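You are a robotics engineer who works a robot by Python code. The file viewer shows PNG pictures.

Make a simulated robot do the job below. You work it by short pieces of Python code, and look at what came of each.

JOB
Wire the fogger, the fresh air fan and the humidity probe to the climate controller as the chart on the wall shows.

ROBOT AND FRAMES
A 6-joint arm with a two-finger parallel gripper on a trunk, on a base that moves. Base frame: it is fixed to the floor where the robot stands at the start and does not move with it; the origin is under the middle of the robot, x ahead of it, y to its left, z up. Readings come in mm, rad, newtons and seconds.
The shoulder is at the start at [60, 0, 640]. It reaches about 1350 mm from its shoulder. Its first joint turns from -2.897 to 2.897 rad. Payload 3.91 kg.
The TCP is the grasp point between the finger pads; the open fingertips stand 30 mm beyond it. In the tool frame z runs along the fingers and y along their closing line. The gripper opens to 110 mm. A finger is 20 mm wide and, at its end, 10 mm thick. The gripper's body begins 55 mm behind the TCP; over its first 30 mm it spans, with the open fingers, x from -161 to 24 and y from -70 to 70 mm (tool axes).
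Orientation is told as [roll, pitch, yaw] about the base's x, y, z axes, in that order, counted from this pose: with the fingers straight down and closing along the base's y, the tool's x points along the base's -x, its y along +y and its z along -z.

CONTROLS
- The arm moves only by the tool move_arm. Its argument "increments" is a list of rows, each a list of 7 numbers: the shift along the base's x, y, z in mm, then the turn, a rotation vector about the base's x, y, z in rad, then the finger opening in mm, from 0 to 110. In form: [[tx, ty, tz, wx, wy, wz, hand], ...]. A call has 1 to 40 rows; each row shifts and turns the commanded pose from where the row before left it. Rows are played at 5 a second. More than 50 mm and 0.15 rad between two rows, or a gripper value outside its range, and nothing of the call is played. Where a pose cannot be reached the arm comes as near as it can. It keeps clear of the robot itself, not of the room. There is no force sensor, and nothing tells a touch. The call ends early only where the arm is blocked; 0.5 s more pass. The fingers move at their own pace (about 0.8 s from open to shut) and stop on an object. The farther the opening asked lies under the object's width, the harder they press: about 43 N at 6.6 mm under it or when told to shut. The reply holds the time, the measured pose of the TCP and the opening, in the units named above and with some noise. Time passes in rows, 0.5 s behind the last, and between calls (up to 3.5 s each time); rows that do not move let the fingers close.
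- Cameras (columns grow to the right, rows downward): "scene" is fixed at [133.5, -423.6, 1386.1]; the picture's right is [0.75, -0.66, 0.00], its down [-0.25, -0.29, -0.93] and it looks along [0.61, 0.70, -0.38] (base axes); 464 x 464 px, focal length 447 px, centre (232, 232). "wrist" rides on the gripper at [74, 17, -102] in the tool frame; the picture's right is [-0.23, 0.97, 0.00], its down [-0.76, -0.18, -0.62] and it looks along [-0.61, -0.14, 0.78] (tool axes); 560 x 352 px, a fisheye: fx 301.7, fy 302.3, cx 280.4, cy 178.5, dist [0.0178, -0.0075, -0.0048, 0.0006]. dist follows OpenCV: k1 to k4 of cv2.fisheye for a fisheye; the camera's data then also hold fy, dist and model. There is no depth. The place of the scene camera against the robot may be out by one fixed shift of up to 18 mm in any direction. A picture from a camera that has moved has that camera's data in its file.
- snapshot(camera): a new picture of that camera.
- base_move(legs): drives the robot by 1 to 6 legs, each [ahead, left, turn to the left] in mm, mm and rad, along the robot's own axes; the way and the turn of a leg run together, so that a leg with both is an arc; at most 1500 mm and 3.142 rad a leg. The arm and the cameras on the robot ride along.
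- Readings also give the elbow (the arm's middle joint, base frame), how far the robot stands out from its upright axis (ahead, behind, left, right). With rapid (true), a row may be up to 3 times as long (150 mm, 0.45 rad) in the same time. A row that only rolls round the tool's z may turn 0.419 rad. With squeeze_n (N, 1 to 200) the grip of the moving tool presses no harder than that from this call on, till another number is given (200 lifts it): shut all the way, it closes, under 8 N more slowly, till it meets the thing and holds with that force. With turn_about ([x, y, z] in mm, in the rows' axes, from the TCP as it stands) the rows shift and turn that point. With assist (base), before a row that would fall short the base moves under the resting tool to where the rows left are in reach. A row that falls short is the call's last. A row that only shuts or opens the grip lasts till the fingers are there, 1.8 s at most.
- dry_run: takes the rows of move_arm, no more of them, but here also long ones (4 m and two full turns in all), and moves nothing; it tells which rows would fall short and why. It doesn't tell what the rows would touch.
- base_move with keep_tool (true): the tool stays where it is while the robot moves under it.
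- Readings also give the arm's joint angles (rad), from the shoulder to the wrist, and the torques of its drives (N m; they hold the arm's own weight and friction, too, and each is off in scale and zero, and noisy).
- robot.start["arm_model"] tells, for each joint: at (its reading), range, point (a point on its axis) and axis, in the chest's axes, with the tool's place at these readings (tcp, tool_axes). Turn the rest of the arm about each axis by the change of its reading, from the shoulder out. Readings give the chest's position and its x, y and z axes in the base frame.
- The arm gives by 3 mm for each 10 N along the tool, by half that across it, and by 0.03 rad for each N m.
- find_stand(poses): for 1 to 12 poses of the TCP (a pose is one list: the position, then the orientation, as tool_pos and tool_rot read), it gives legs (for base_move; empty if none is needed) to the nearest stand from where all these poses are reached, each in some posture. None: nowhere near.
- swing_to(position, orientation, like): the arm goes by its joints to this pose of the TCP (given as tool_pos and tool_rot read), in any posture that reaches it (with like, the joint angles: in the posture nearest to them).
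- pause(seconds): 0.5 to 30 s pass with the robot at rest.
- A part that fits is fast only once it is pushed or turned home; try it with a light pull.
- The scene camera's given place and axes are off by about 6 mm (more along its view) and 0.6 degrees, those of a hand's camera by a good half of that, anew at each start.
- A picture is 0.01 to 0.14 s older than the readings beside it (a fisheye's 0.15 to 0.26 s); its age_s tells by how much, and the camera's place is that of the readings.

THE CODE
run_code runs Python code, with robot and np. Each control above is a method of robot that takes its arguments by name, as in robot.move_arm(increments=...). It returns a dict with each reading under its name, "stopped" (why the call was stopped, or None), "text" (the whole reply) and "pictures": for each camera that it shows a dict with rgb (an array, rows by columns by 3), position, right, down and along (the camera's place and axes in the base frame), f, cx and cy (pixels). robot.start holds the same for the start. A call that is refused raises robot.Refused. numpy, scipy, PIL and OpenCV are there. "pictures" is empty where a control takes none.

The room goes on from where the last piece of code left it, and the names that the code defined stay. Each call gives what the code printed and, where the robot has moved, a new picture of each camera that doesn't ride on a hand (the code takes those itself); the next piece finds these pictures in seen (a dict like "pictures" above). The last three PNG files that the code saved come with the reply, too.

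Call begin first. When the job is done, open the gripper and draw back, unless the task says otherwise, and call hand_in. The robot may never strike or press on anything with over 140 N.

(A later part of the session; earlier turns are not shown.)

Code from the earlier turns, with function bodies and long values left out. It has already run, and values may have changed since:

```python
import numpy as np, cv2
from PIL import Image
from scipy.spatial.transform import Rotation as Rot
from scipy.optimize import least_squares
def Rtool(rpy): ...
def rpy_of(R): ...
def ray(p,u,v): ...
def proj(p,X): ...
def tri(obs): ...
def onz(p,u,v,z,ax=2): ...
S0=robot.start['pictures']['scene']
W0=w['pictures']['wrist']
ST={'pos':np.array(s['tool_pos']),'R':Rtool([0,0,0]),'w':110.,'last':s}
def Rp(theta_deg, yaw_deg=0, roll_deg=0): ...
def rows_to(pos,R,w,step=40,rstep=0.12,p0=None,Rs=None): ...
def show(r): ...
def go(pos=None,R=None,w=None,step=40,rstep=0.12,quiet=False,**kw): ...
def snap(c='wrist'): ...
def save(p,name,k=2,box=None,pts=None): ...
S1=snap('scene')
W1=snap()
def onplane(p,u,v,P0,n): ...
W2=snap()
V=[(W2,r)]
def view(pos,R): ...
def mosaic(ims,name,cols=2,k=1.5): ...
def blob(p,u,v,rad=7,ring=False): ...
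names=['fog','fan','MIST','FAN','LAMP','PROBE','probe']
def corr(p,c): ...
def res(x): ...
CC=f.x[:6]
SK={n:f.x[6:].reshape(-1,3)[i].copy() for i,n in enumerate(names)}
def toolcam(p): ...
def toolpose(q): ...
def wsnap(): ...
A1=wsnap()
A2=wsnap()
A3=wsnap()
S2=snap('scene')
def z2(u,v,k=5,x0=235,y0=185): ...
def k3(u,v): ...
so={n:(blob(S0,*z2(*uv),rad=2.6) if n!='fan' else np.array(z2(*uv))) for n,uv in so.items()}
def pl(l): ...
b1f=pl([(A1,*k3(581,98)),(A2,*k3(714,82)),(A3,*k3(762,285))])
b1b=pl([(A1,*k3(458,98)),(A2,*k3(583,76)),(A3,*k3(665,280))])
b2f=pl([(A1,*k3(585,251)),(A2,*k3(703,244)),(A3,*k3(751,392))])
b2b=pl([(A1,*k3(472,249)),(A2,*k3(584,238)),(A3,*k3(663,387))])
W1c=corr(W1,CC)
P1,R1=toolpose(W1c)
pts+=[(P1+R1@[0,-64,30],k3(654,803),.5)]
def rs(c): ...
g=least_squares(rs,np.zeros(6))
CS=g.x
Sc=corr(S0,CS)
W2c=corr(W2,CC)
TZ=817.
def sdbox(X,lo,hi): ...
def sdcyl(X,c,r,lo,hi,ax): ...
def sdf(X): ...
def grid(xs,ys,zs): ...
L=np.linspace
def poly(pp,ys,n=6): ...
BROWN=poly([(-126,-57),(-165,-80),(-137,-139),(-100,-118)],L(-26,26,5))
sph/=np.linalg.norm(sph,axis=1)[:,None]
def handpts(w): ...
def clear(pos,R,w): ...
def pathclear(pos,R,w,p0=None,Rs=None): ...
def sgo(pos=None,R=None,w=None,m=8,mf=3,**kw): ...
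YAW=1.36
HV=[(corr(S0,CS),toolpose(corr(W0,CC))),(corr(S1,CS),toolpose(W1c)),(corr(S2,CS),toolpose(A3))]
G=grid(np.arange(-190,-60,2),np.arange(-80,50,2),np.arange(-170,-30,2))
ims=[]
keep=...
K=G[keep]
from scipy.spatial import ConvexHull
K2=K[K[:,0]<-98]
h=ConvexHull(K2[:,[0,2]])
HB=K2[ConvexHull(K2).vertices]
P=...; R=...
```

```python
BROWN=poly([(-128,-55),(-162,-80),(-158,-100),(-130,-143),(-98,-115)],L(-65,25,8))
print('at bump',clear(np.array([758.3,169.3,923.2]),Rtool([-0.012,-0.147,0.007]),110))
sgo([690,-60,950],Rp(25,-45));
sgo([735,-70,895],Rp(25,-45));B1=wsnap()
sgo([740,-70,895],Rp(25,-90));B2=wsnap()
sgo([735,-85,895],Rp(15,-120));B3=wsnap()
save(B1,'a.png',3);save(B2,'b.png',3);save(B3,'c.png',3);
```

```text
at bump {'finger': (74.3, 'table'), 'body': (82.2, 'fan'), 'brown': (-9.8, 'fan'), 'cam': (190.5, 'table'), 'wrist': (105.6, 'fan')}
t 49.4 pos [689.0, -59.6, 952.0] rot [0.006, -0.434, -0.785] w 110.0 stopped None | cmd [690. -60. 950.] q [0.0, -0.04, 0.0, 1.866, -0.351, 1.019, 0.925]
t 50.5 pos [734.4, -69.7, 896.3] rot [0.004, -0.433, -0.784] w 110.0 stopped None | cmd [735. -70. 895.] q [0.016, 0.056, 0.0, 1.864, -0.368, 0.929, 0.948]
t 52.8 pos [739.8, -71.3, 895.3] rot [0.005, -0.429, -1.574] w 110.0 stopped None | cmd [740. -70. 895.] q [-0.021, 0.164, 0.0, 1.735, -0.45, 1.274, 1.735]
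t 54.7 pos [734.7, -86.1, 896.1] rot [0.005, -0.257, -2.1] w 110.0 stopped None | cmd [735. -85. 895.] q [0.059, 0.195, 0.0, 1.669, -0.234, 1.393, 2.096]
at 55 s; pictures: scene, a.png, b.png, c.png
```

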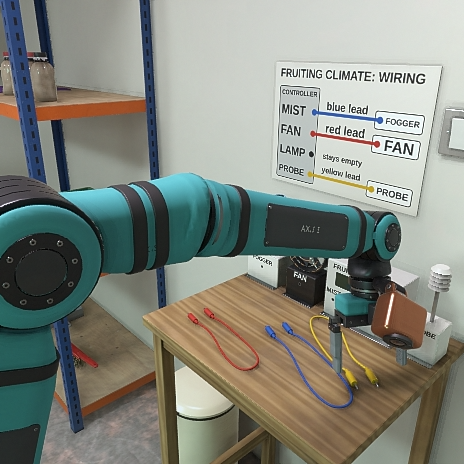

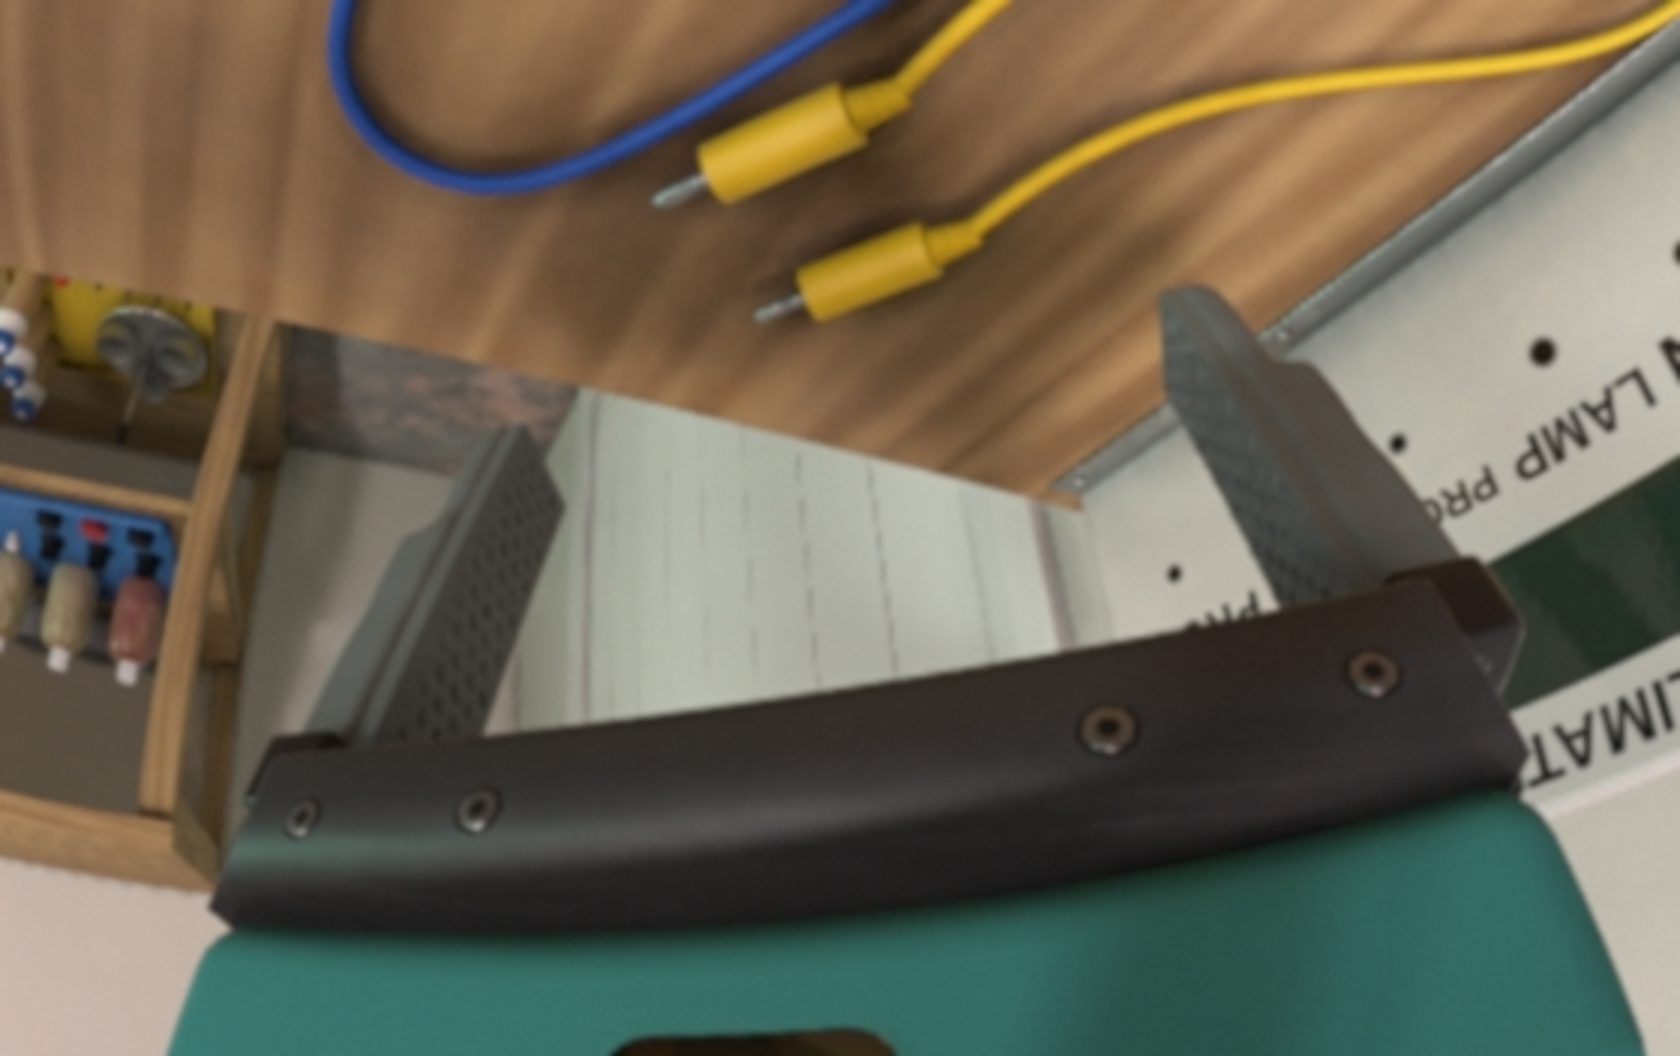

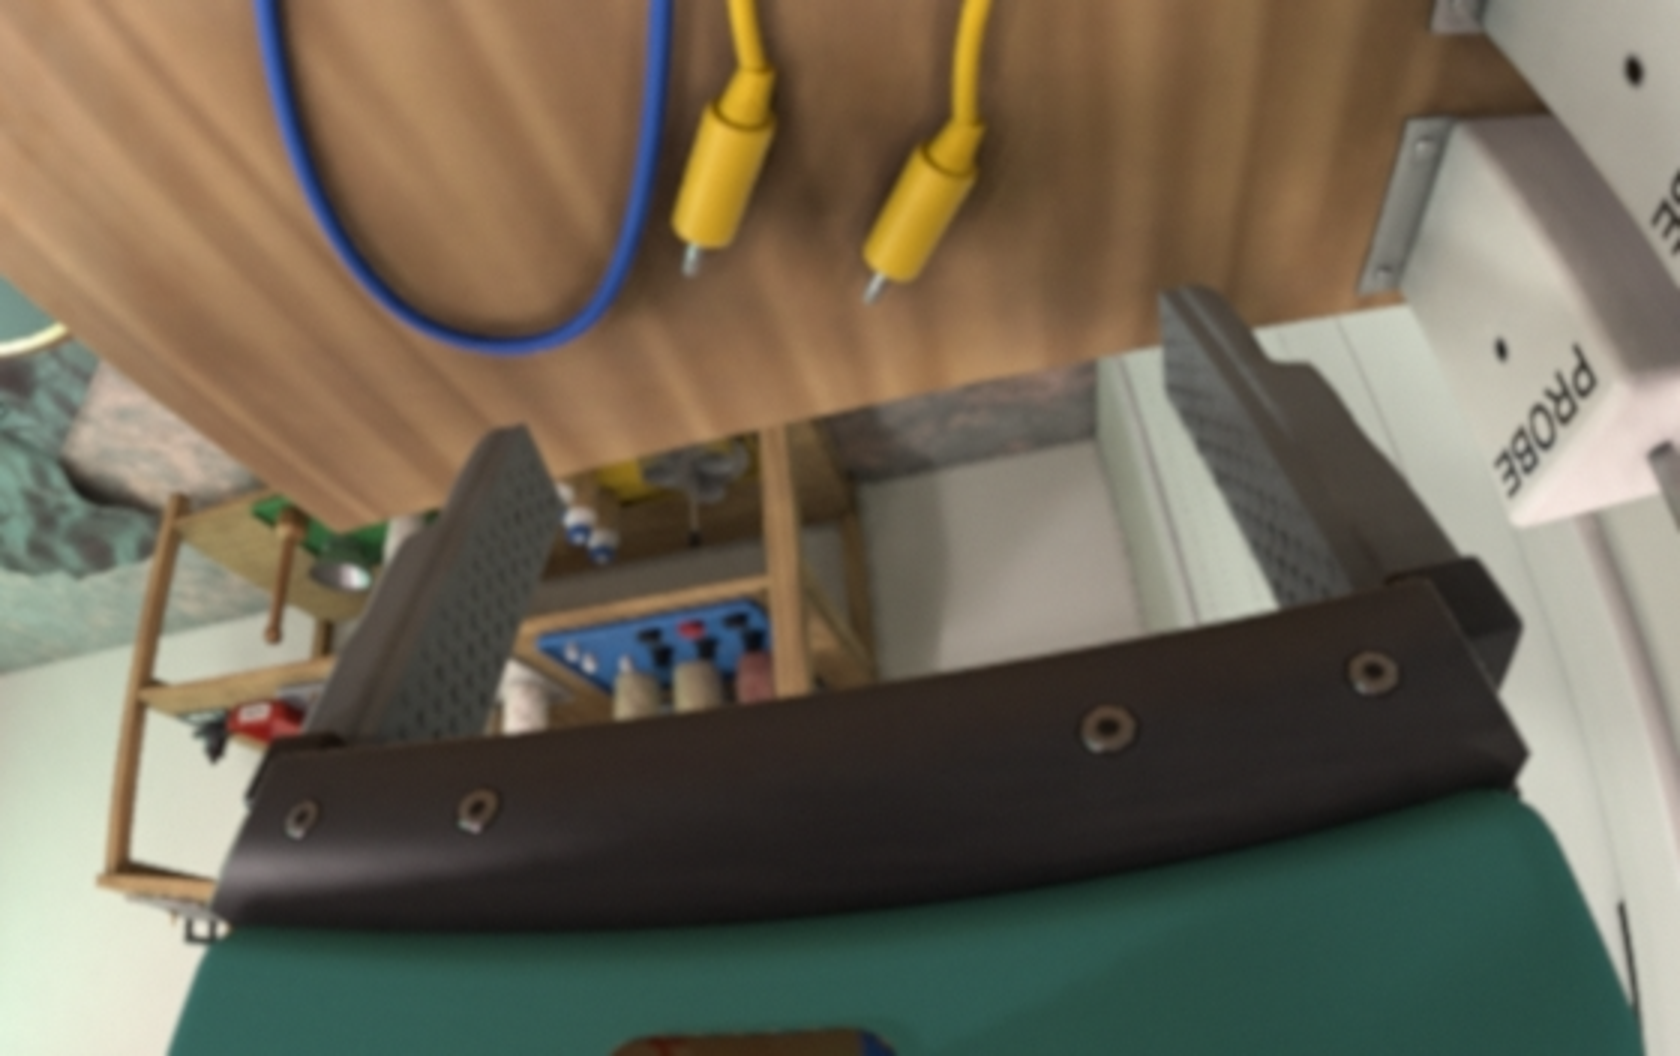

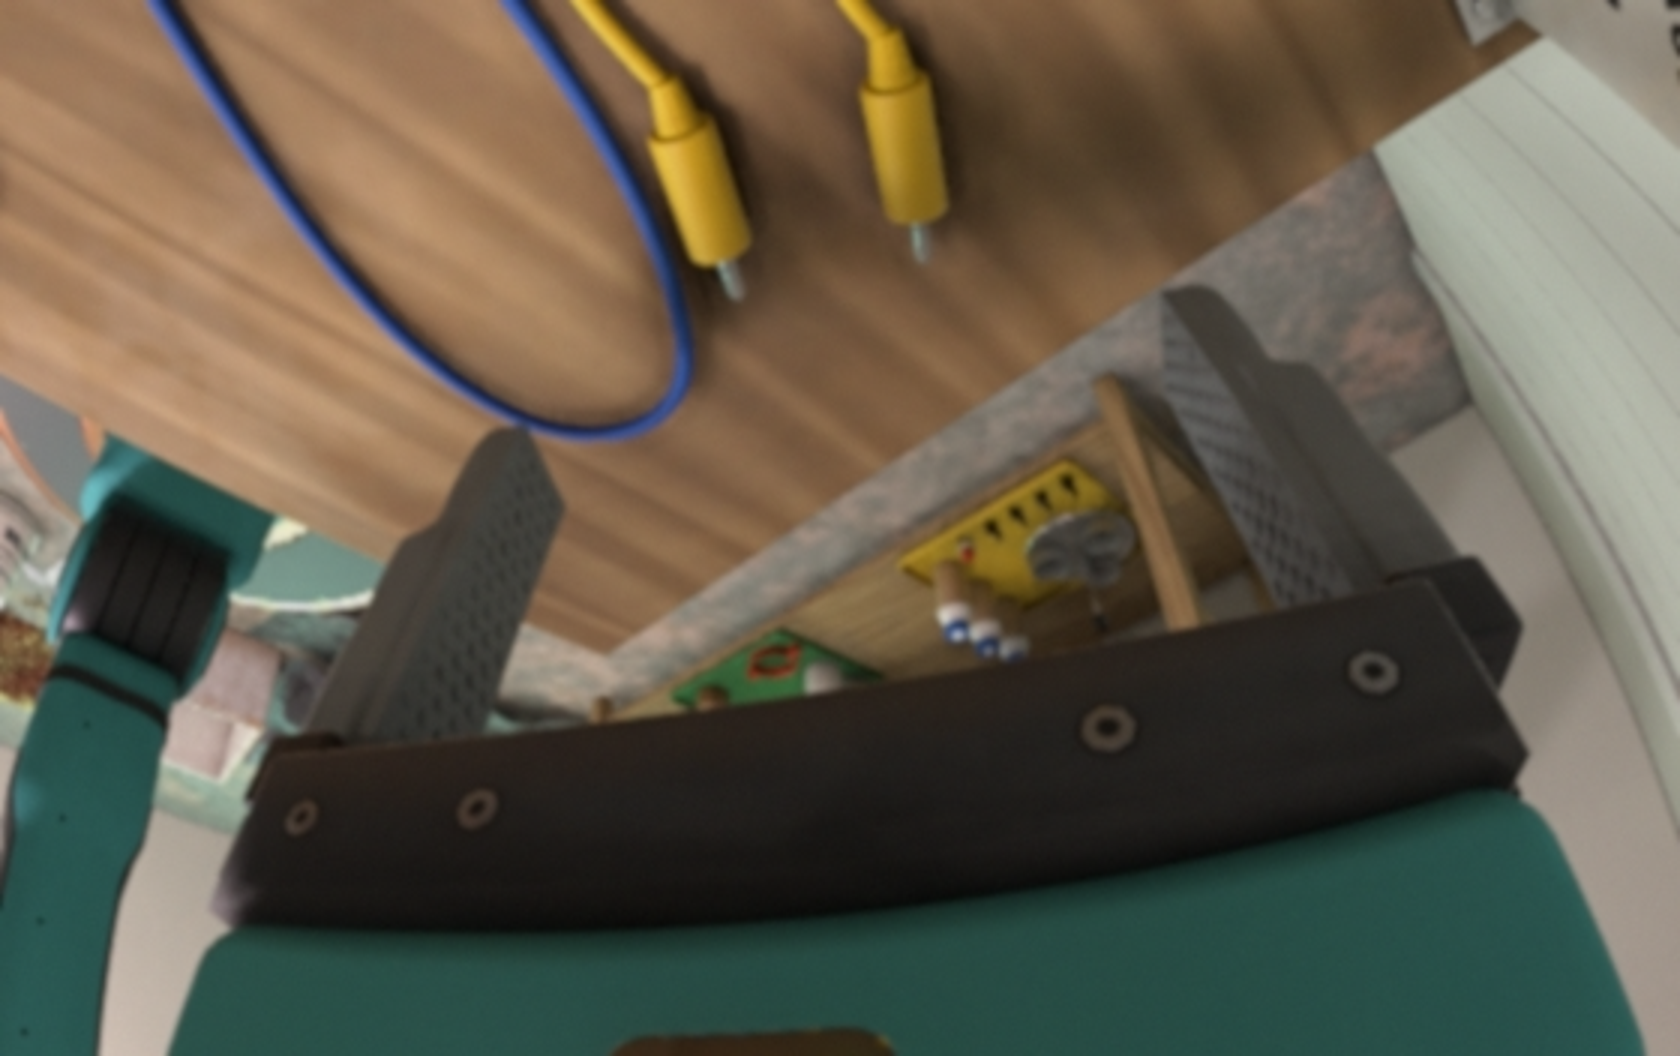

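```python
from scipy.ndimage import map_coordinates
def axis(yaw,pitch): return np.array([np.cos(yaw)*np.cos(pitch),np.sin(yaw)*np.cos(pitch),np.sin(pitch)])
def cylpts(F,a,r,s0,s1,n=48,r1=None):
    e1=np.cross([0.01,0.3,1],a);e1/=np.linalg.norm(e1);e2=np.cross(a,e1);t=L(0,2*np.pi,n,endpoint=False)
    c=np.outer(np.cos(t),e1)+np.outer(np.sin(t),e2)
    return np.r_[F+a*s0+r*c,F+a*s1+(r if r1 is None else r1)*c]
def hullof(p,X):
    uv=proj(p,X);return uv[ConvexHull(uv).vertices]
def resample(H,ds=1.5):
    Hc=np.r_[H,H[:1]];sl=np.r_[0,np.cumsum(np.linalg.norm(np.diff(Hc,axis=0),axis=1))];t=np.arange(0,sl[-1],ds)
    f_=lambda t:np.c_[np.interp(t%sl[-1],sl,Hc[:,0]),np.interp(t%sl[-1],sl,Hc[:,1])]
    Q=f_(t);T=f_(t+.7)-f_(t-.7);T/=np.linalg.norm(T,axis=1)[:,None];N=np.c_[T[:,1],-T[:,0]]
    if np.mean(np.sum((Q-H.mean(0))*N,1))<0:N=-N
    return Q,N
def sdpoly(H,Q):
    E=np.roll(H,-1,0)-H;N=np.c_[E[:,1],-E[:,0]]/np.maximum(np.linalg.norm(E,axis=1),1e-9)[:,None]
    if np.sum((H[0]-H.mean(0))*N[0])<0:N=-N
    return (Q@N.T-np.sum(H*N,1)).max(1)
def colness(p,col):
    I=p['rgb'].astype(float);r_,g_,b_=I[...,0],I[...,1],I[...,2]
    return {'y':(g_-b_)-0.3*(r_-g_),'b':b_-r_,'r':r_-g_}[col]/np.sqrt(I.max(2)+15)
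def edges(p,F,a,r,Lb,col,rng=4.):
    H=hullof(p,cylpts(F,a,r,-Lb,0));Q,N=resample(H)
    ex=[hullof(p,cylpts(F,a,4.5,-Lb-11,-Lb)),hullof(p,cylpts(F,a,2.8,0,11))]
    C=colness(p,col);ts=L(-rng,rng,33);out=[]
    for q,n in zip(Q,N):
        if min(sdpoly(h,(q+n*2)[None])[0] for h in ex)<2: continue
        if not(3<q[0]<C.shape[1]-4 and 3<q[1]<C.shape[0]-4): continue
        S=q+np.outer(ts,n);v=map_coordinates(C,[S[:,1],S[:,0]],order=3 if False else 1)
        gr=-np.gradient(v);gr=np.convolve(gr,np.ones(5)/5,'same');k=gr.argmax()
        if k<2 or k>30 or v[:k].max()-v[k:].min()<1.5: continue
        wv=np.clip(gr-0.5*gr[k],0,None)*(np.abs(ts-ts[k])<2.5);out.append(q+n*(wv@ts)/wv.sum())
    return np.array(out).reshape(-1,2)
def fitplug(views,x0,col,sig,iters=(6,4,3,3),verbose=True):
    # x: F(3),yaw,pitch,r,Lb
    x=np.array(x0,float);x0=x.copy();sig=np.array(sig,float)
    for rng in iters:
        E=[edges(p,x[:3],axis(x[3],x[4]),x[5],x[6],col,rng) for p in views]
        def rr(x): return np.r_[np.concatenate([sdpoly(hullof(p,cylpts(x[:3],axis(x[3],x[4]),x[5],-x[6],0)),e) for p,e in zip(views,E) if len(e)]),(x-x0)/sig*0.5]
        f=least_squares(rr,x,loss='soft_l1',f_scale=0.5,x_scale=[1,1,1,.03,.03,1,1]);x=f.x
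    if verbose: print('F',x[:3].round(2),'yaw %.1f pitch %.1f r %.2f L %.2f'%(np.degrees(x[3]),np.degrees(x[4]),x[5],x[6]),'rms %.2f'%np.sqrt(np.mean(f.fun[:-7]**2)),[len(e) for e in E])
    return x,E
def drawplug(p,x,Lp=14,rp=1.75,k=8,half=40,E=None,extra=None,c=None):
    a=axis(x[3],x[4]);c=proj(p,x[:3]-a*10) if c is None else c;x0,y0=int(c[0])-half,int(c[1])-half
    im=np.array(Image.fromarray(p['rgb']).crop((x0,y0,x0+2*half,y0+2*half)).resize((2*half*k,2*half*k),Image.BICUBIC))
    T=lambda H:np.round(((H-[x0,y0]+.5)*k-.5)*16).astype(np.int32)
    for X in (cylpts(x[:3],a,x[5],-x[6],0),cylpts(x[:3],a,rp,0,Lp)):
        cv2.polylines(im,[T(hullof(p,X))],True,(255,0,255),1,cv2.LINE_AA,4)
    cv2.polylines(im,[T(proj(p,cylpts(x[:3],a,x[5],-x[6],0)[:48]))],True,(255,0,255),1,cv2.LINE_AA,4)
    if E is not None:
        for e in T(E): cv2.circle(im,tuple(map(int,e)),24,(0,255,0),-1,cv2.LINE_AA,4)
    if extra is not None:
        for H in extra: cv2.polylines(im,[T(H)],True,(0,255,255),1,cv2.LINE_AA,4)
    return im
def init(p,front,back,z=824):
    F=onz(p,*k3(*front),z);B=onz(p,*k3(*back),z);d=F-B
    return np.r_[F,np.arctan2(d[1],d[0]),0,7,28]
SIG=[5,5,5,.2,.02,1,3]
y1,E1=fitplug([B1,B2,B3],init(B1,(712,177),(850,112)),'y',SIG)
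y2,E2=fitplug([B1,B2,B3],init(B1,(808,296),(932,248)),'y',SIG)
b1,E3=fitplug([A1,A2,A3,corr(V[10][0],CC)],init(A1,(581,98),(458,98)),'b',SIG)
b2,E4=fitplug([A1,A2,A3,corr(V[10][0],CC),corr(V[9][0],CC)],init(A1,(585,251),(472,249)),'b',SIG)
mosaic([drawplug(p,y1,E=e,k=6) for p,e in zip([B1,B2,B3],E1)]+[drawplug(p,y2,E=e,k=6) for p,e in zip([B1,B2,B3],E2)]+[drawplug(p,b2,10,2.75,E=e,k=6) for p,e in zip([A1,A2,A3],E4)],'m.png',3,1);
```

```text
F [716.81 -76.1  827.81] yaw -122.7 pitch -0.1 r 6.34 L 26.79 rms 0.74 [76, 68, 68]
F [750.91 -96.92 827.5 ] yaw -121.8 pitch -0.8 r 6.34 L 26.90 rms 0.78 [66, 65, 71]
F [722.27 148.03 825.93] yaw 69.3 pitch 0.0 r 6.26 L 26.79 rms 0.71 [58, 63, 45, 77]
F [760.02 134.07 826.61] yaw 69.4 pitch 0.2 r 6.13 L 25.78 rms 0.69 [52, 56, 40, 63, 63]
at 55 s; pictures: m.png
```

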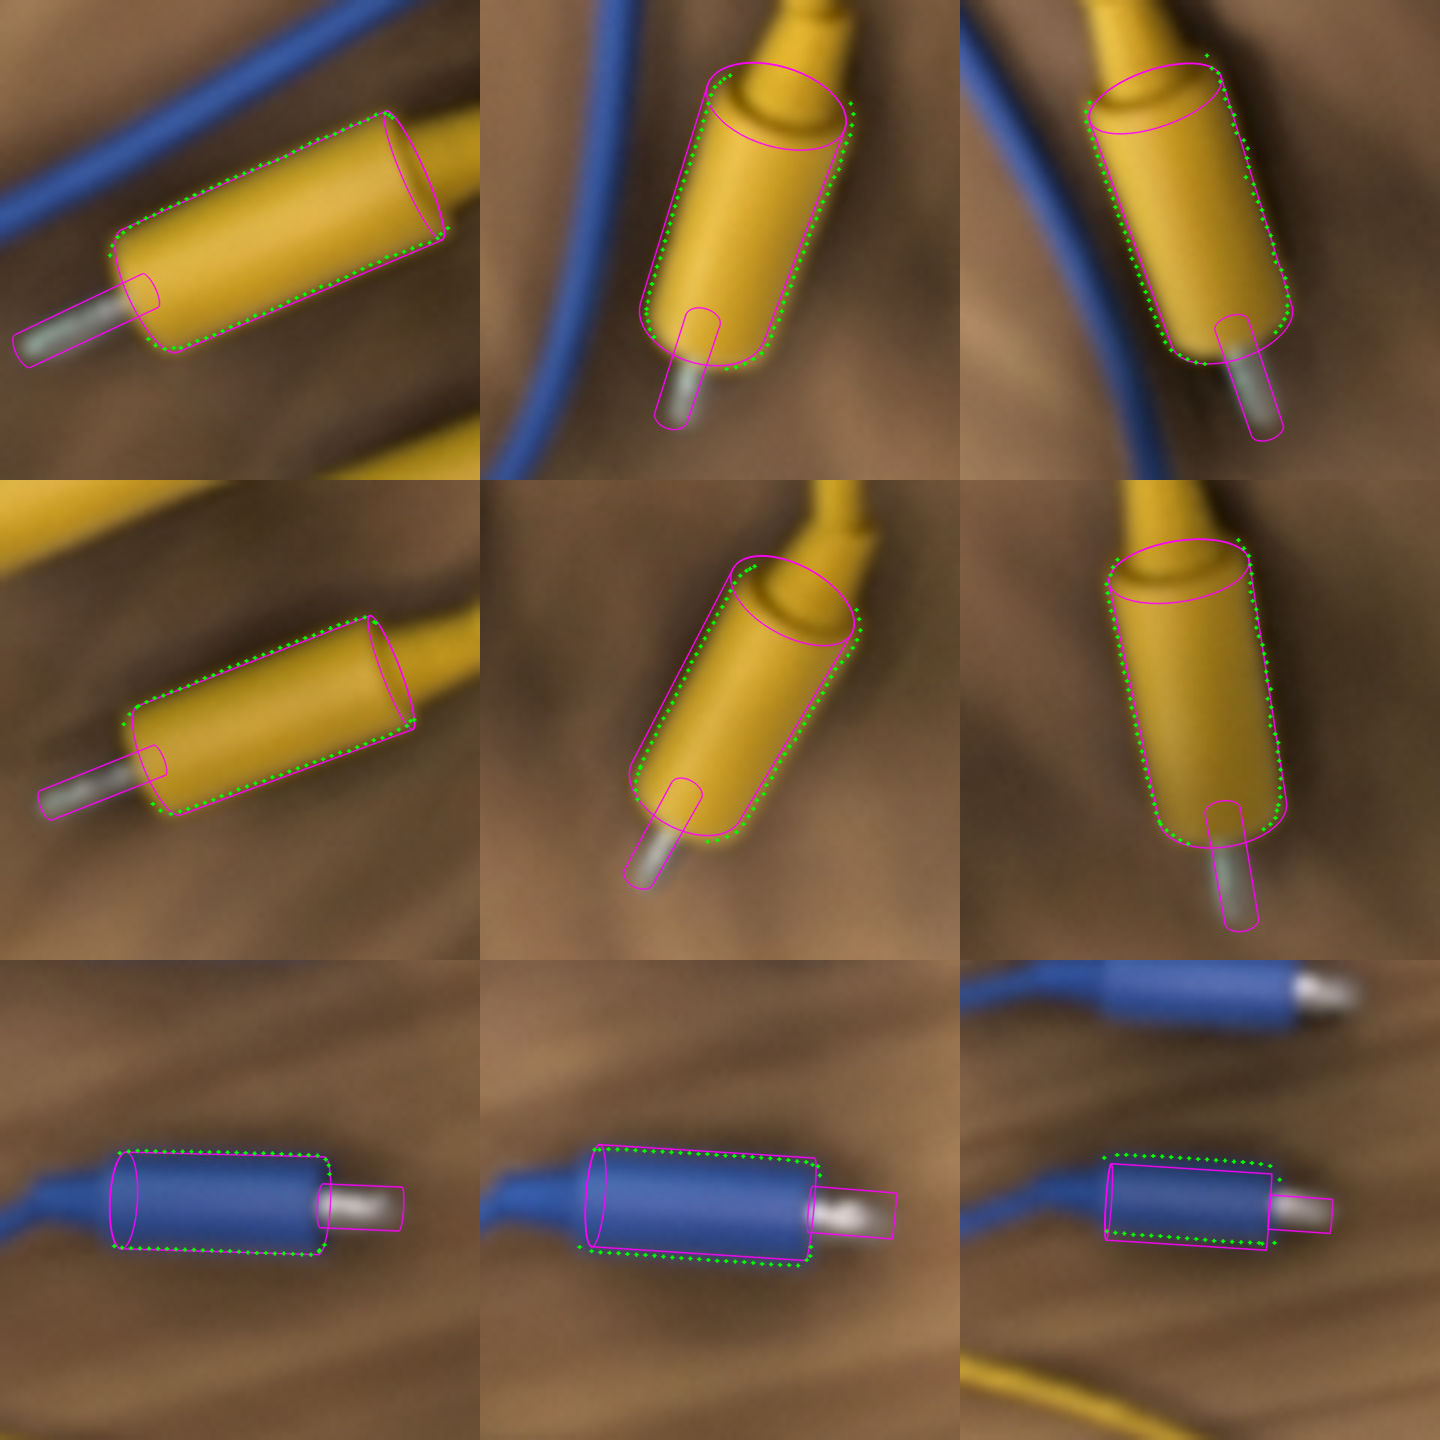

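```python
TZ=820.
def grasp_pose(x,th,back,h):
    yaw=np.degrees(x[3]);R=Rp(th,yaw);a=axis(x[3],0)
    Lp=x[:3]-a*back;Lp[2]=TZ+h
    return Lp-R@[10,0,30],R
Pg,Rg=grasp_pose(b2,30,21.5,1.5);print(Pg,clear(Pg,Rg,28))
sgo([680,-40,960],Rp(20,-90),w=28)
sgo([680,60,960],Rp(30,0))
sgo(Pg+[0,0,70],Rg);C1=wsnap()
sgo(Pg+[0,0,25],Rg);C2=wsnap()
print(toolpose(C2)[0]-(Pg+[0,0,25]))
SIG2=[5,5,5,.2,.01,.1,.3]
b2[5:]=[6.4,27.5];b1[5:]=[6.4,27.5]
b2,E4=fitplug([A1,A2,corr(V[10][0],CC),corr(V[9][0],CC),C1,C2],b2,'b',SIG2)
b1,E3=fitplug([A1,A2,corr(V[10][0],CC),C1,C2],b1,'b',SIG2)
mosaic([drawplug(p,b2,10,2.75,E=e,k=6) for p,e in zip([C1,C2],E4[-2:])]+[drawplug(p,b1,10,2.75,E=e,k=6) for p,e in zip([C1,C2],E3[-2:])],'m.png',2,1);save(C2,'a.png',3);
```

```text
[750.21  108.019 852.481] {'finger': (1.5, 'table'), 'body': (60.6, 'ctrl'), 'brown': (30.6, 'fan'), 'cam': (75.4, 'table'), 'wrist': (107.6, 'ctrl')}
t 56.8 pos [678.8, -41.3, 960.1] rot [0.006, -0.347, -1.573] w 28.0 stopped None | cmd [680. -40. 960.] q [-0.047, 0.042, 0.0, 1.747, -0.354, 1.372, 1.695]
t 60.1 pos [679.9, 59.0, 961.9] rot [0.006, -0.517, 0.0] w 28.0 stopped None | cmd [680.  60. 960.] q [-0.11, -0.115, 0.0, 1.939, -0.068, 0.803, 0.141]
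t 62.9 pos [748.9, 107.7, 923.4] rot [0.007, -0.516, 1.213] w 28.0 stopped None | cmd [750.2 108.  922.5] q [-0.019, 0.117, 0.0, 1.754, 0.534, 1.129, -1.395]
t 64.3 pos [750.1, 107.7, 879.9] rot [0.006, -0.516, 1.21] w 28.0 stopped None | cmd [750.2 108.  877.5] q [-0.017, 0.136, 0.0, 1.815, 0.557, 1.061, -1.44]
[-3.146 -2.943  1.776]
F [760.57 134.17 826.24] yaw 69.3 pitch 0.2 r 6.14 L 25.83 rms 0.51 [51, 55, 63, 63, 53, 59]
F [722.02 148.28 826.51] yaw 69.8 pitch 0.5 r 6.23 L 25.98 rms 0.60 [56, 61, 76, 54, 59]
at 65 s; pictures: scene, m.png, a.png
```

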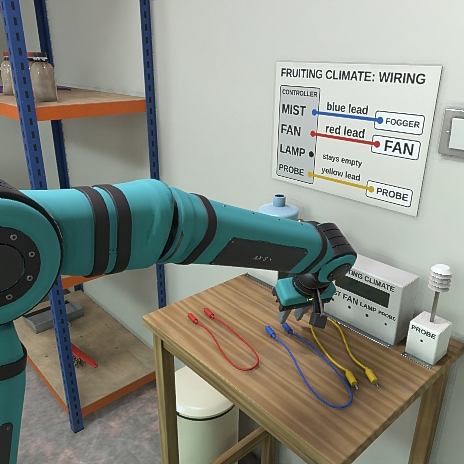

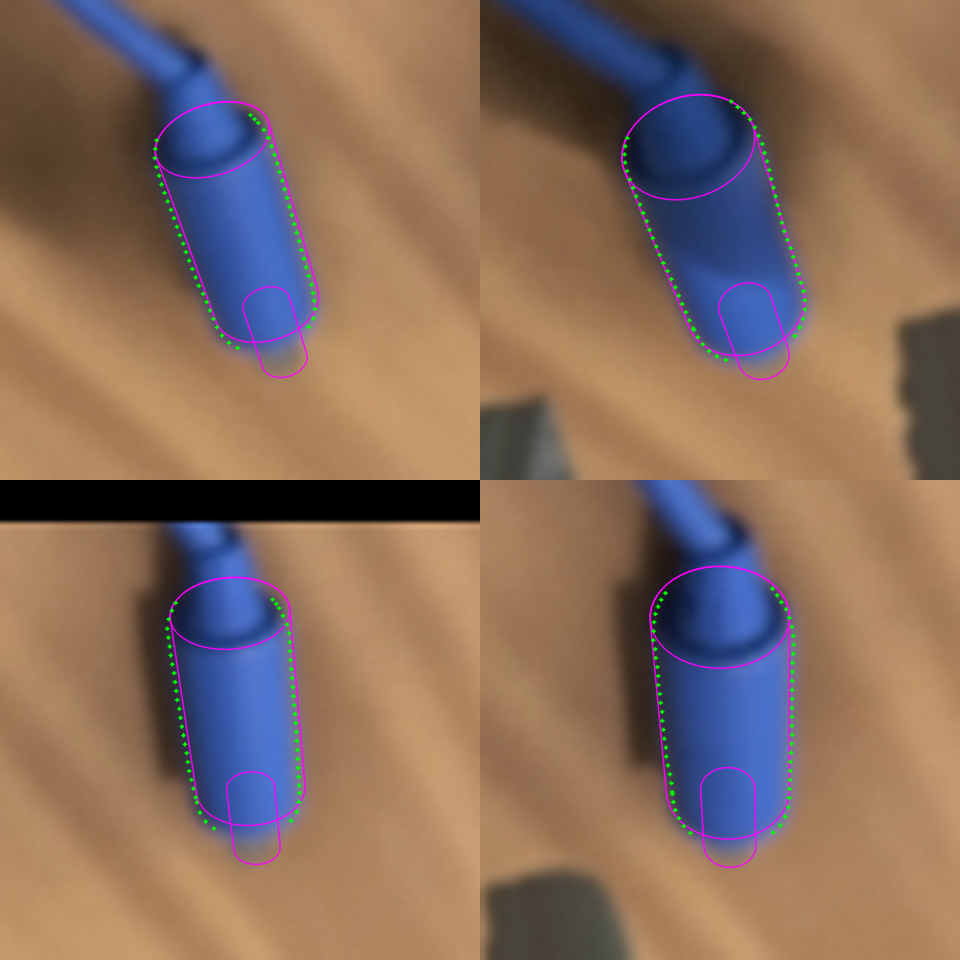

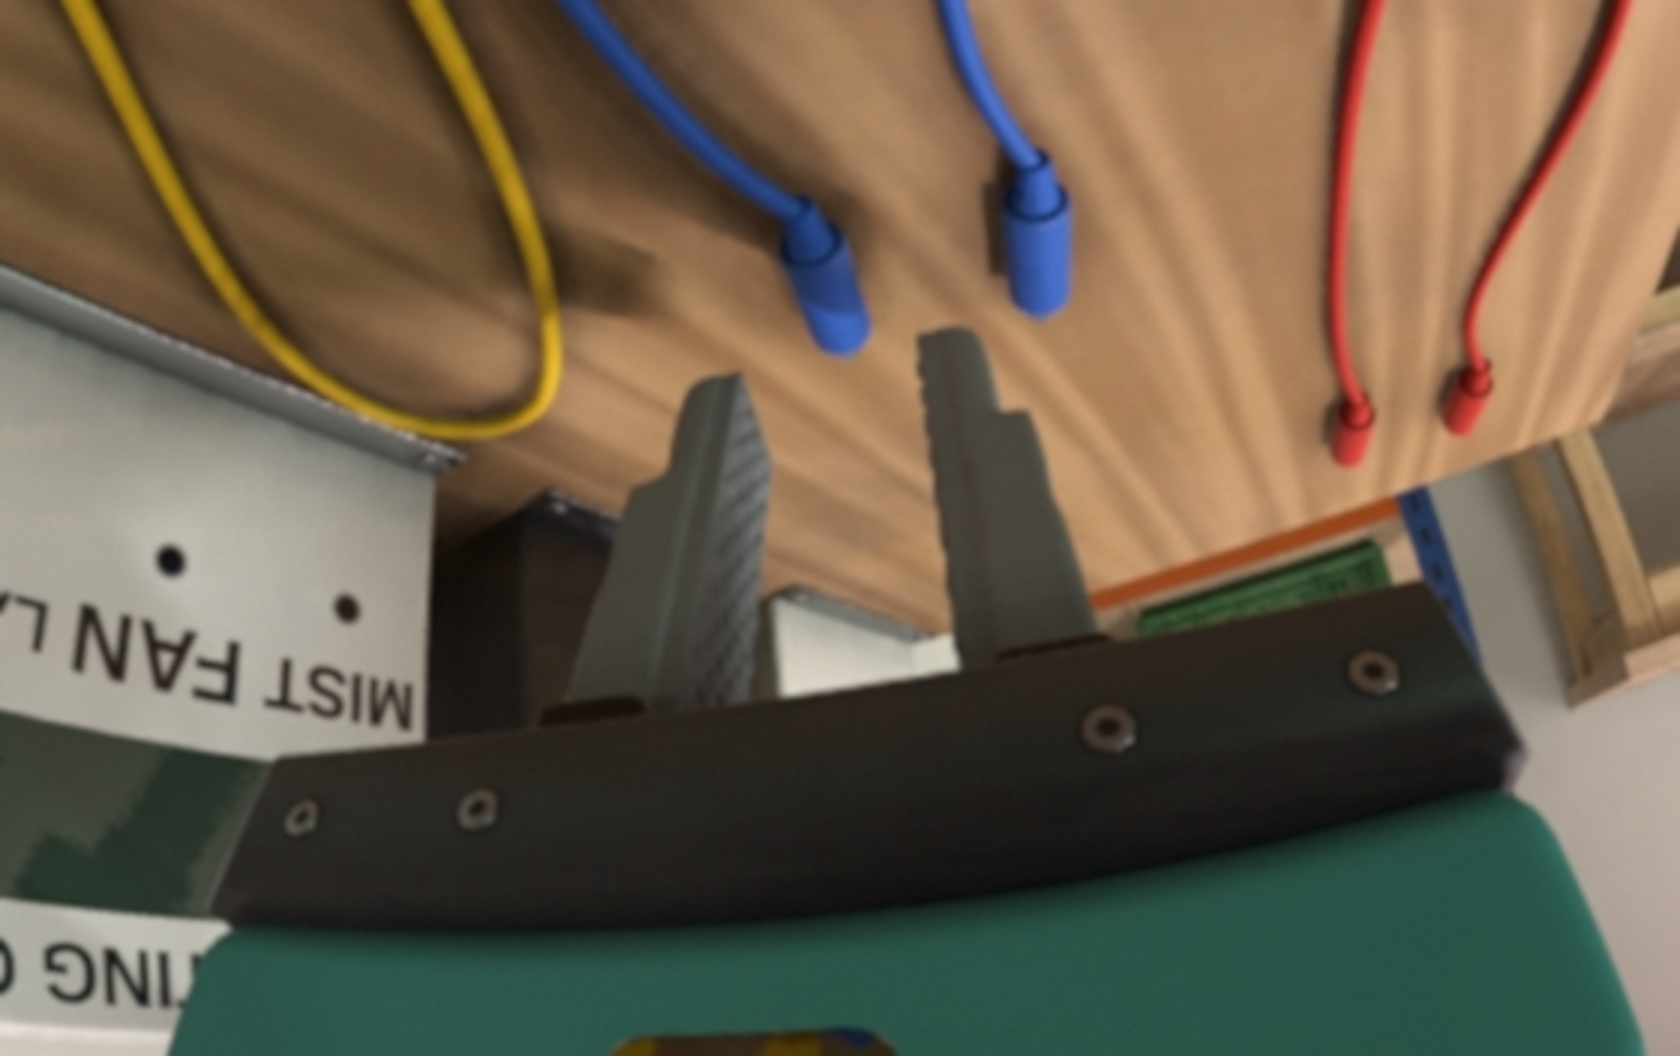

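```python
r=robot.pause(seconds=0.5);print(r['text'])
sn=robot.snapshot(camera='wrist');print({k:v for k,v in sn.items() if k!='pictures'})
p=sn['pictures']['wrist'];R=Rtool(r['tool_rot']);print(R.T@(p['position']-r['tool_pos']))
print(toolpose(corr(p,CC))[0],toolpose(C2)[0],rpy_of(toolpose(C2)[1]),toolpose(C1)[0])
for p,r in V: print((toolpose(corr(p,CC))[0]-r['tool_pos']).round(1),end=' ')
for q in (B1,B2,B3,A1,A2,A3):print(toolpose(q)[0],rpy_of(toolpose(q)[1]))
```

```text
time: 65.3
tool_pos: [750.1, 107.7, 879.8]
tool_rot: [0.007, -0.514, 1.209]
width: 28.0
joint angles: [-0.017, 0.136, 0.0, 1.815, 0.557, 1.061, -1.44]
joint torques: [-0.79, -45.1, -0.52, -28.41, 0.83, -0.01, 0.01]
elbow: [185.1, -0.8, 1221.9]
robot x, y, heading: [-3.2, 0.6, -0.005]
stands out: [840.0, 305.0, 305.0, 305.0]
chest position: [61.4, -0.3, 639.4]
chest axes: [[1.0, 0.0, -0.0037], [0.0, 1.0, -0.0001], [0.0037, 0.0001, 1.0]]
{'stopped': None, 'text': 'taken', 'taken': ''}
[  77.697   17.687 -103.235]
[747.153 105.083 879.256] [747.065 105.076 879.257] [ 0.008 -0.514  1.21 ] [747.592 106.03  923.99 ]
[-0.4 -0.4 -0.5] [ 0.1 -0.   0.3] [ 1.  -0.4  0.6] [ 0.2 -0.6 -0.5] [-0.5 -0.3  1. ] [-0.6  0.7  2.1] [-1.4 -0.6 -1.2] [-0.4  0.6  0.5] [ 0.8  0.3 -0.8] [ 1.3 -0.6 -0.5] [-0.4 -0.7 -0.4] [734.814 -70.37  896.055] [ 0.006 -0.432 -0.784]
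[741.069 -73.738 896.109] [ 0.002 -0.431 -1.571]
[735.394 -88.809 896.43 ] [ 0.002 -0.256 -2.098]
[758.113 198.344 930.483] [-0.001 -0.171 -0.002]
[757.972 168.26  923.905] [-0.01  -0.142  0.004]
[678.859 179.348 961.293] [ 0.008 -0.169  0.003]
at 65 s; pictures: scene
```

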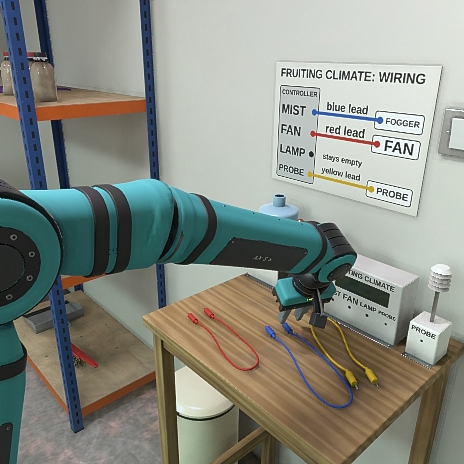

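```python
cs=[(110,10,-1,(525,425)),(110,10,1,(1160,292)),(28,10,-1,(741,372)),(28,10,1,(918,336)),(110,-10,-1,(564,507)),(110,-10,1,(1167,390)),(28,-10,-1,(772,462))]
def rr(x):
    q=toolcam(C2);q['position']=x[:3]
    return np.r_[np.concatenate([proj(q,[xx,sg*(w_/2+x[3]),30])-k3(*uv) for w_,xx,sg,uv in cs]),(x[:3]-[75.1,16.8,-106.2])/2*.5]
f=least_squares(rr,[75,17,-106,0]);print(f.x,f.fun.round(1))
q=toolcam(C2);q['position']=f.x[:3]
a=save(C2,'a.png',8,box=(200,90,360,200),pts=proj(q,grid([-10,10],[-14,14,-24,24],[30,20,10,0])))
```

```text
[  75.977   18.126 -104.742    1.354] [ 0.  -0.6  0.  -1.  -0.6 -0.3  0.2 -1.   1.2  0.8 -0.5  0.6 -0.1  1.5  0.2  0.3  0.4]
at 65 s; pictures: a.png
```

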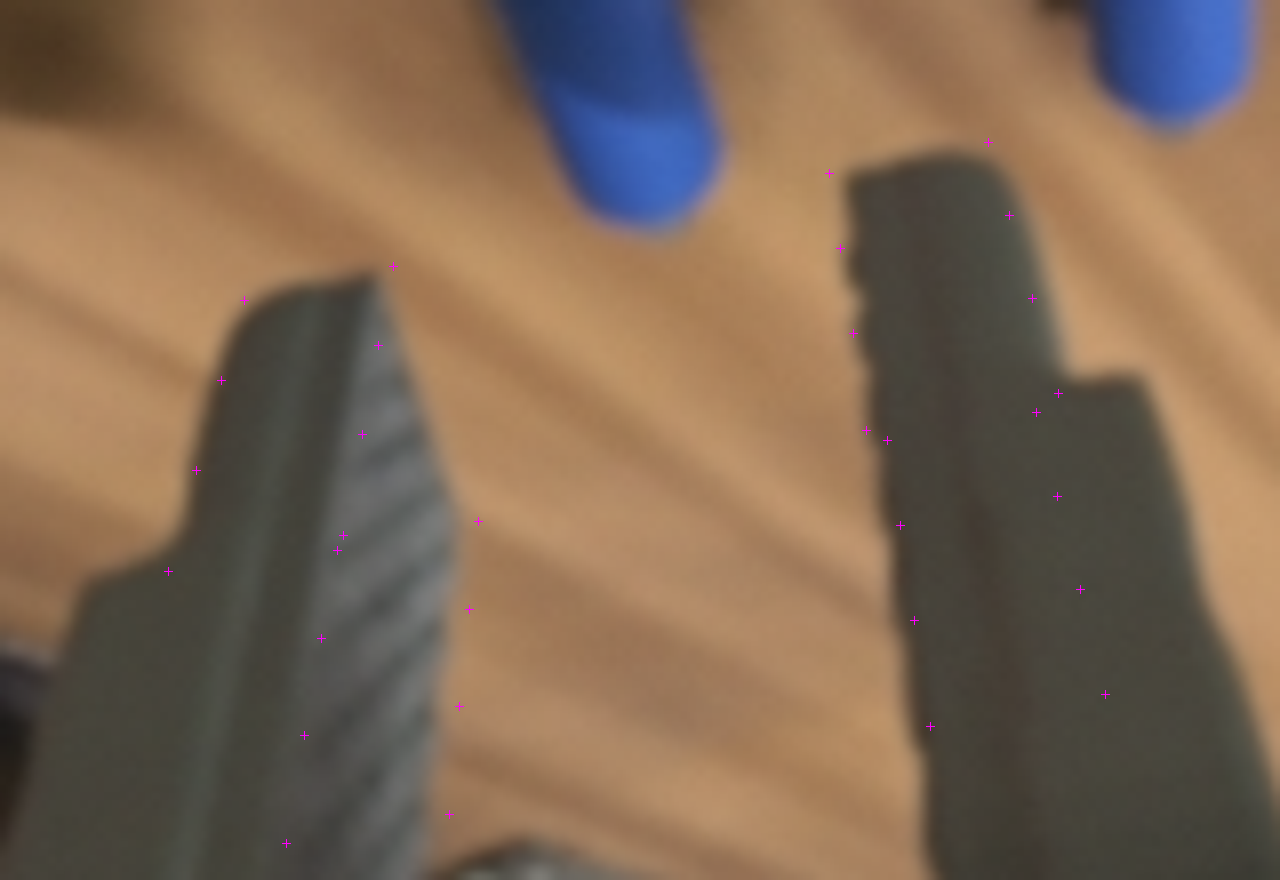

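```python
TC=np.array([75.7,18.0,-105.3])
def perr(q,P,R):
    p,r_=toolpose(q);return P-p,Rot.from_matrix(R@r_.T).as_rotvec()
def servo(P,R,n=3,tol=0.5,rot=True,**kw):
    q=wsnap()
    for i in range(n):
        e,er=perr(q,P,R)
        if np.abs(e).max()<tol and (not rot or np.abs(er).max()<0.006): break
        sgo(ST['pos']+e,Rot.from_rotvec(er*rot).as_matrix()@ST['R'],quiet=True,**kw);q=wsnap()
    e,er=perr(q,P,R);print('servo err',e.round(2),er.round(4),'cmd-P',(ST['pos']-P).round(1));return q
def intool(x,q):
    P,R=toolpose(q);return R.T@(x[:3]-P),R.T@axis(x[3],x[4])
Pg,Rg=grasp_pose(b2,30,20.5,1.5)
C3=servo(Pg+[0,0,10],Rg)
sgo(ST['pos']+[0,0,-6],mf=-3,step=5);C4=servo(Pg+[0,0,3],Rg,mf=-3)
b2n,E=fitplug([C3,C4],b2,'b',[2,2,.3,.2,.01,.1,.3])
print(intool(b2n,C4),intool(b2,C4))
save(drawplug(C4,b2,11,2.75,k=8,half=60),'a.png',1);
```

```text
servo err [ 1.2  -0.53  0.75] [0.004 0.002 0.003] cmd-P [-0.8  2.5 -3.1]
t 70.0 pos [748.5, 110.8, 856.8] rot [-0.004, -0.521, 1.205] w 28.0 stopped None | cmd [750.3 111.5 853.4] q [-0.023, 0.145, 0.0, 1.85, 0.576, 1.007, -1.463]
servo err [ 0.69 -0.13  1.64] [-0.004  0.003  0.003] cmd-P [-0.7  2.3 -3.4]
F [761.3  135.96 826.39] yaw 69.1 pitch 0.4 r 6.08 L 26.15 rms 0.40 [58, 58]
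(array([-11.138,  -0.609,  38.274]), array([-0.867, -0.001,  0.498])) (array([-9.385, -0.562, 37.43 ]), array([-0.866,  0.003,  0.5  ]))
at 74 s; pictures: scene, a.png
```

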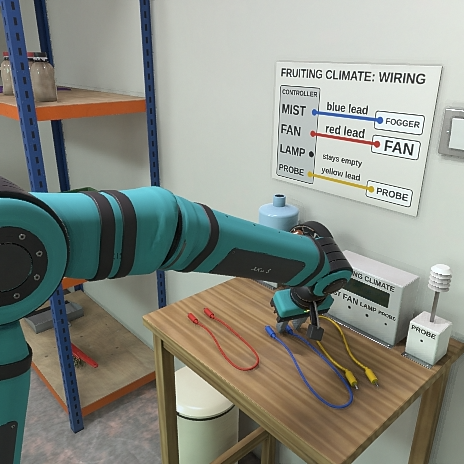

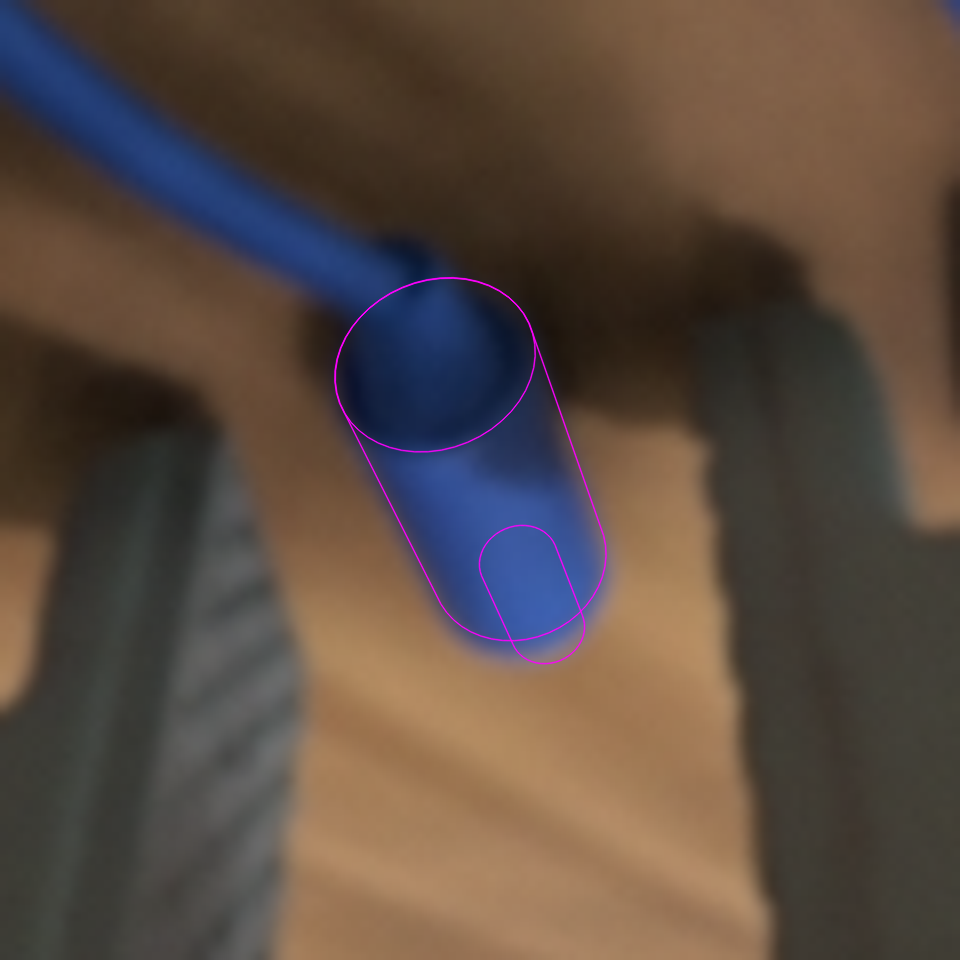

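```python
a=axis(b2[3],0)
go(ST['pos']+[0,0,-1.5]+a*1.0);C5=wsnap();print(toolpose(C5)[0]-Pg)
go(w=16);r=go(w=0);C6=wsnap();print(toolpose(C6)[0]-Pg)
go(ST['pos']+[0,0,15],step=8);C7=wsnap();print(toolpose(C7)[0]-Pg)
mosaic([save(p,'t.png',7,box=(230,80,330,180)) for p in (C4,C5,C6,C7)],'m.png',2,1);
```

```text
t 74.6 pos [751.4, 111.7, 852.1] rot [-0.005, -0.527, 1.205] w 28.0 stopped None | cmd [750.7 112.3 850.6] q [-0.023, 0.148, 0.0, 1.855, 0.585, 1.0, -1.471]
[-0.225  0.38   0.767]
t 75.7 pos [750.8, 111.1, 852.1] rot [-0.003, -0.527, 1.205] w 16.1 stopped None | cmd [750.7 112.3 850.6] q [-0.023, 0.148, 0.0, 1.855, 0.585, 1.002, -1.473]
t 76.3 pos [749.9, 110.7, 851.9] rot [-0.003, -0.527, 1.205] w 10.8 stopped None | cmd [750.7 112.3 850.6] q [-0.023, 0.15, 0.0, 1.854, 0.585, 1.002, -1.471]
[0.176 0.465 0.22 ]
t 77.8 pos [749.8, 111.6, 866.3] rot [-0.003, -0.527, 1.205] w 10.8 stopped None | cmd [750.7 112.3 865.6] q [-0.023, 0.141, 0.0, 1.836, 0.576, 1.025, -1.454]
[ 0.485  1.167 14.454]
at 78 s; pictures: scene, t.png, m.png
```

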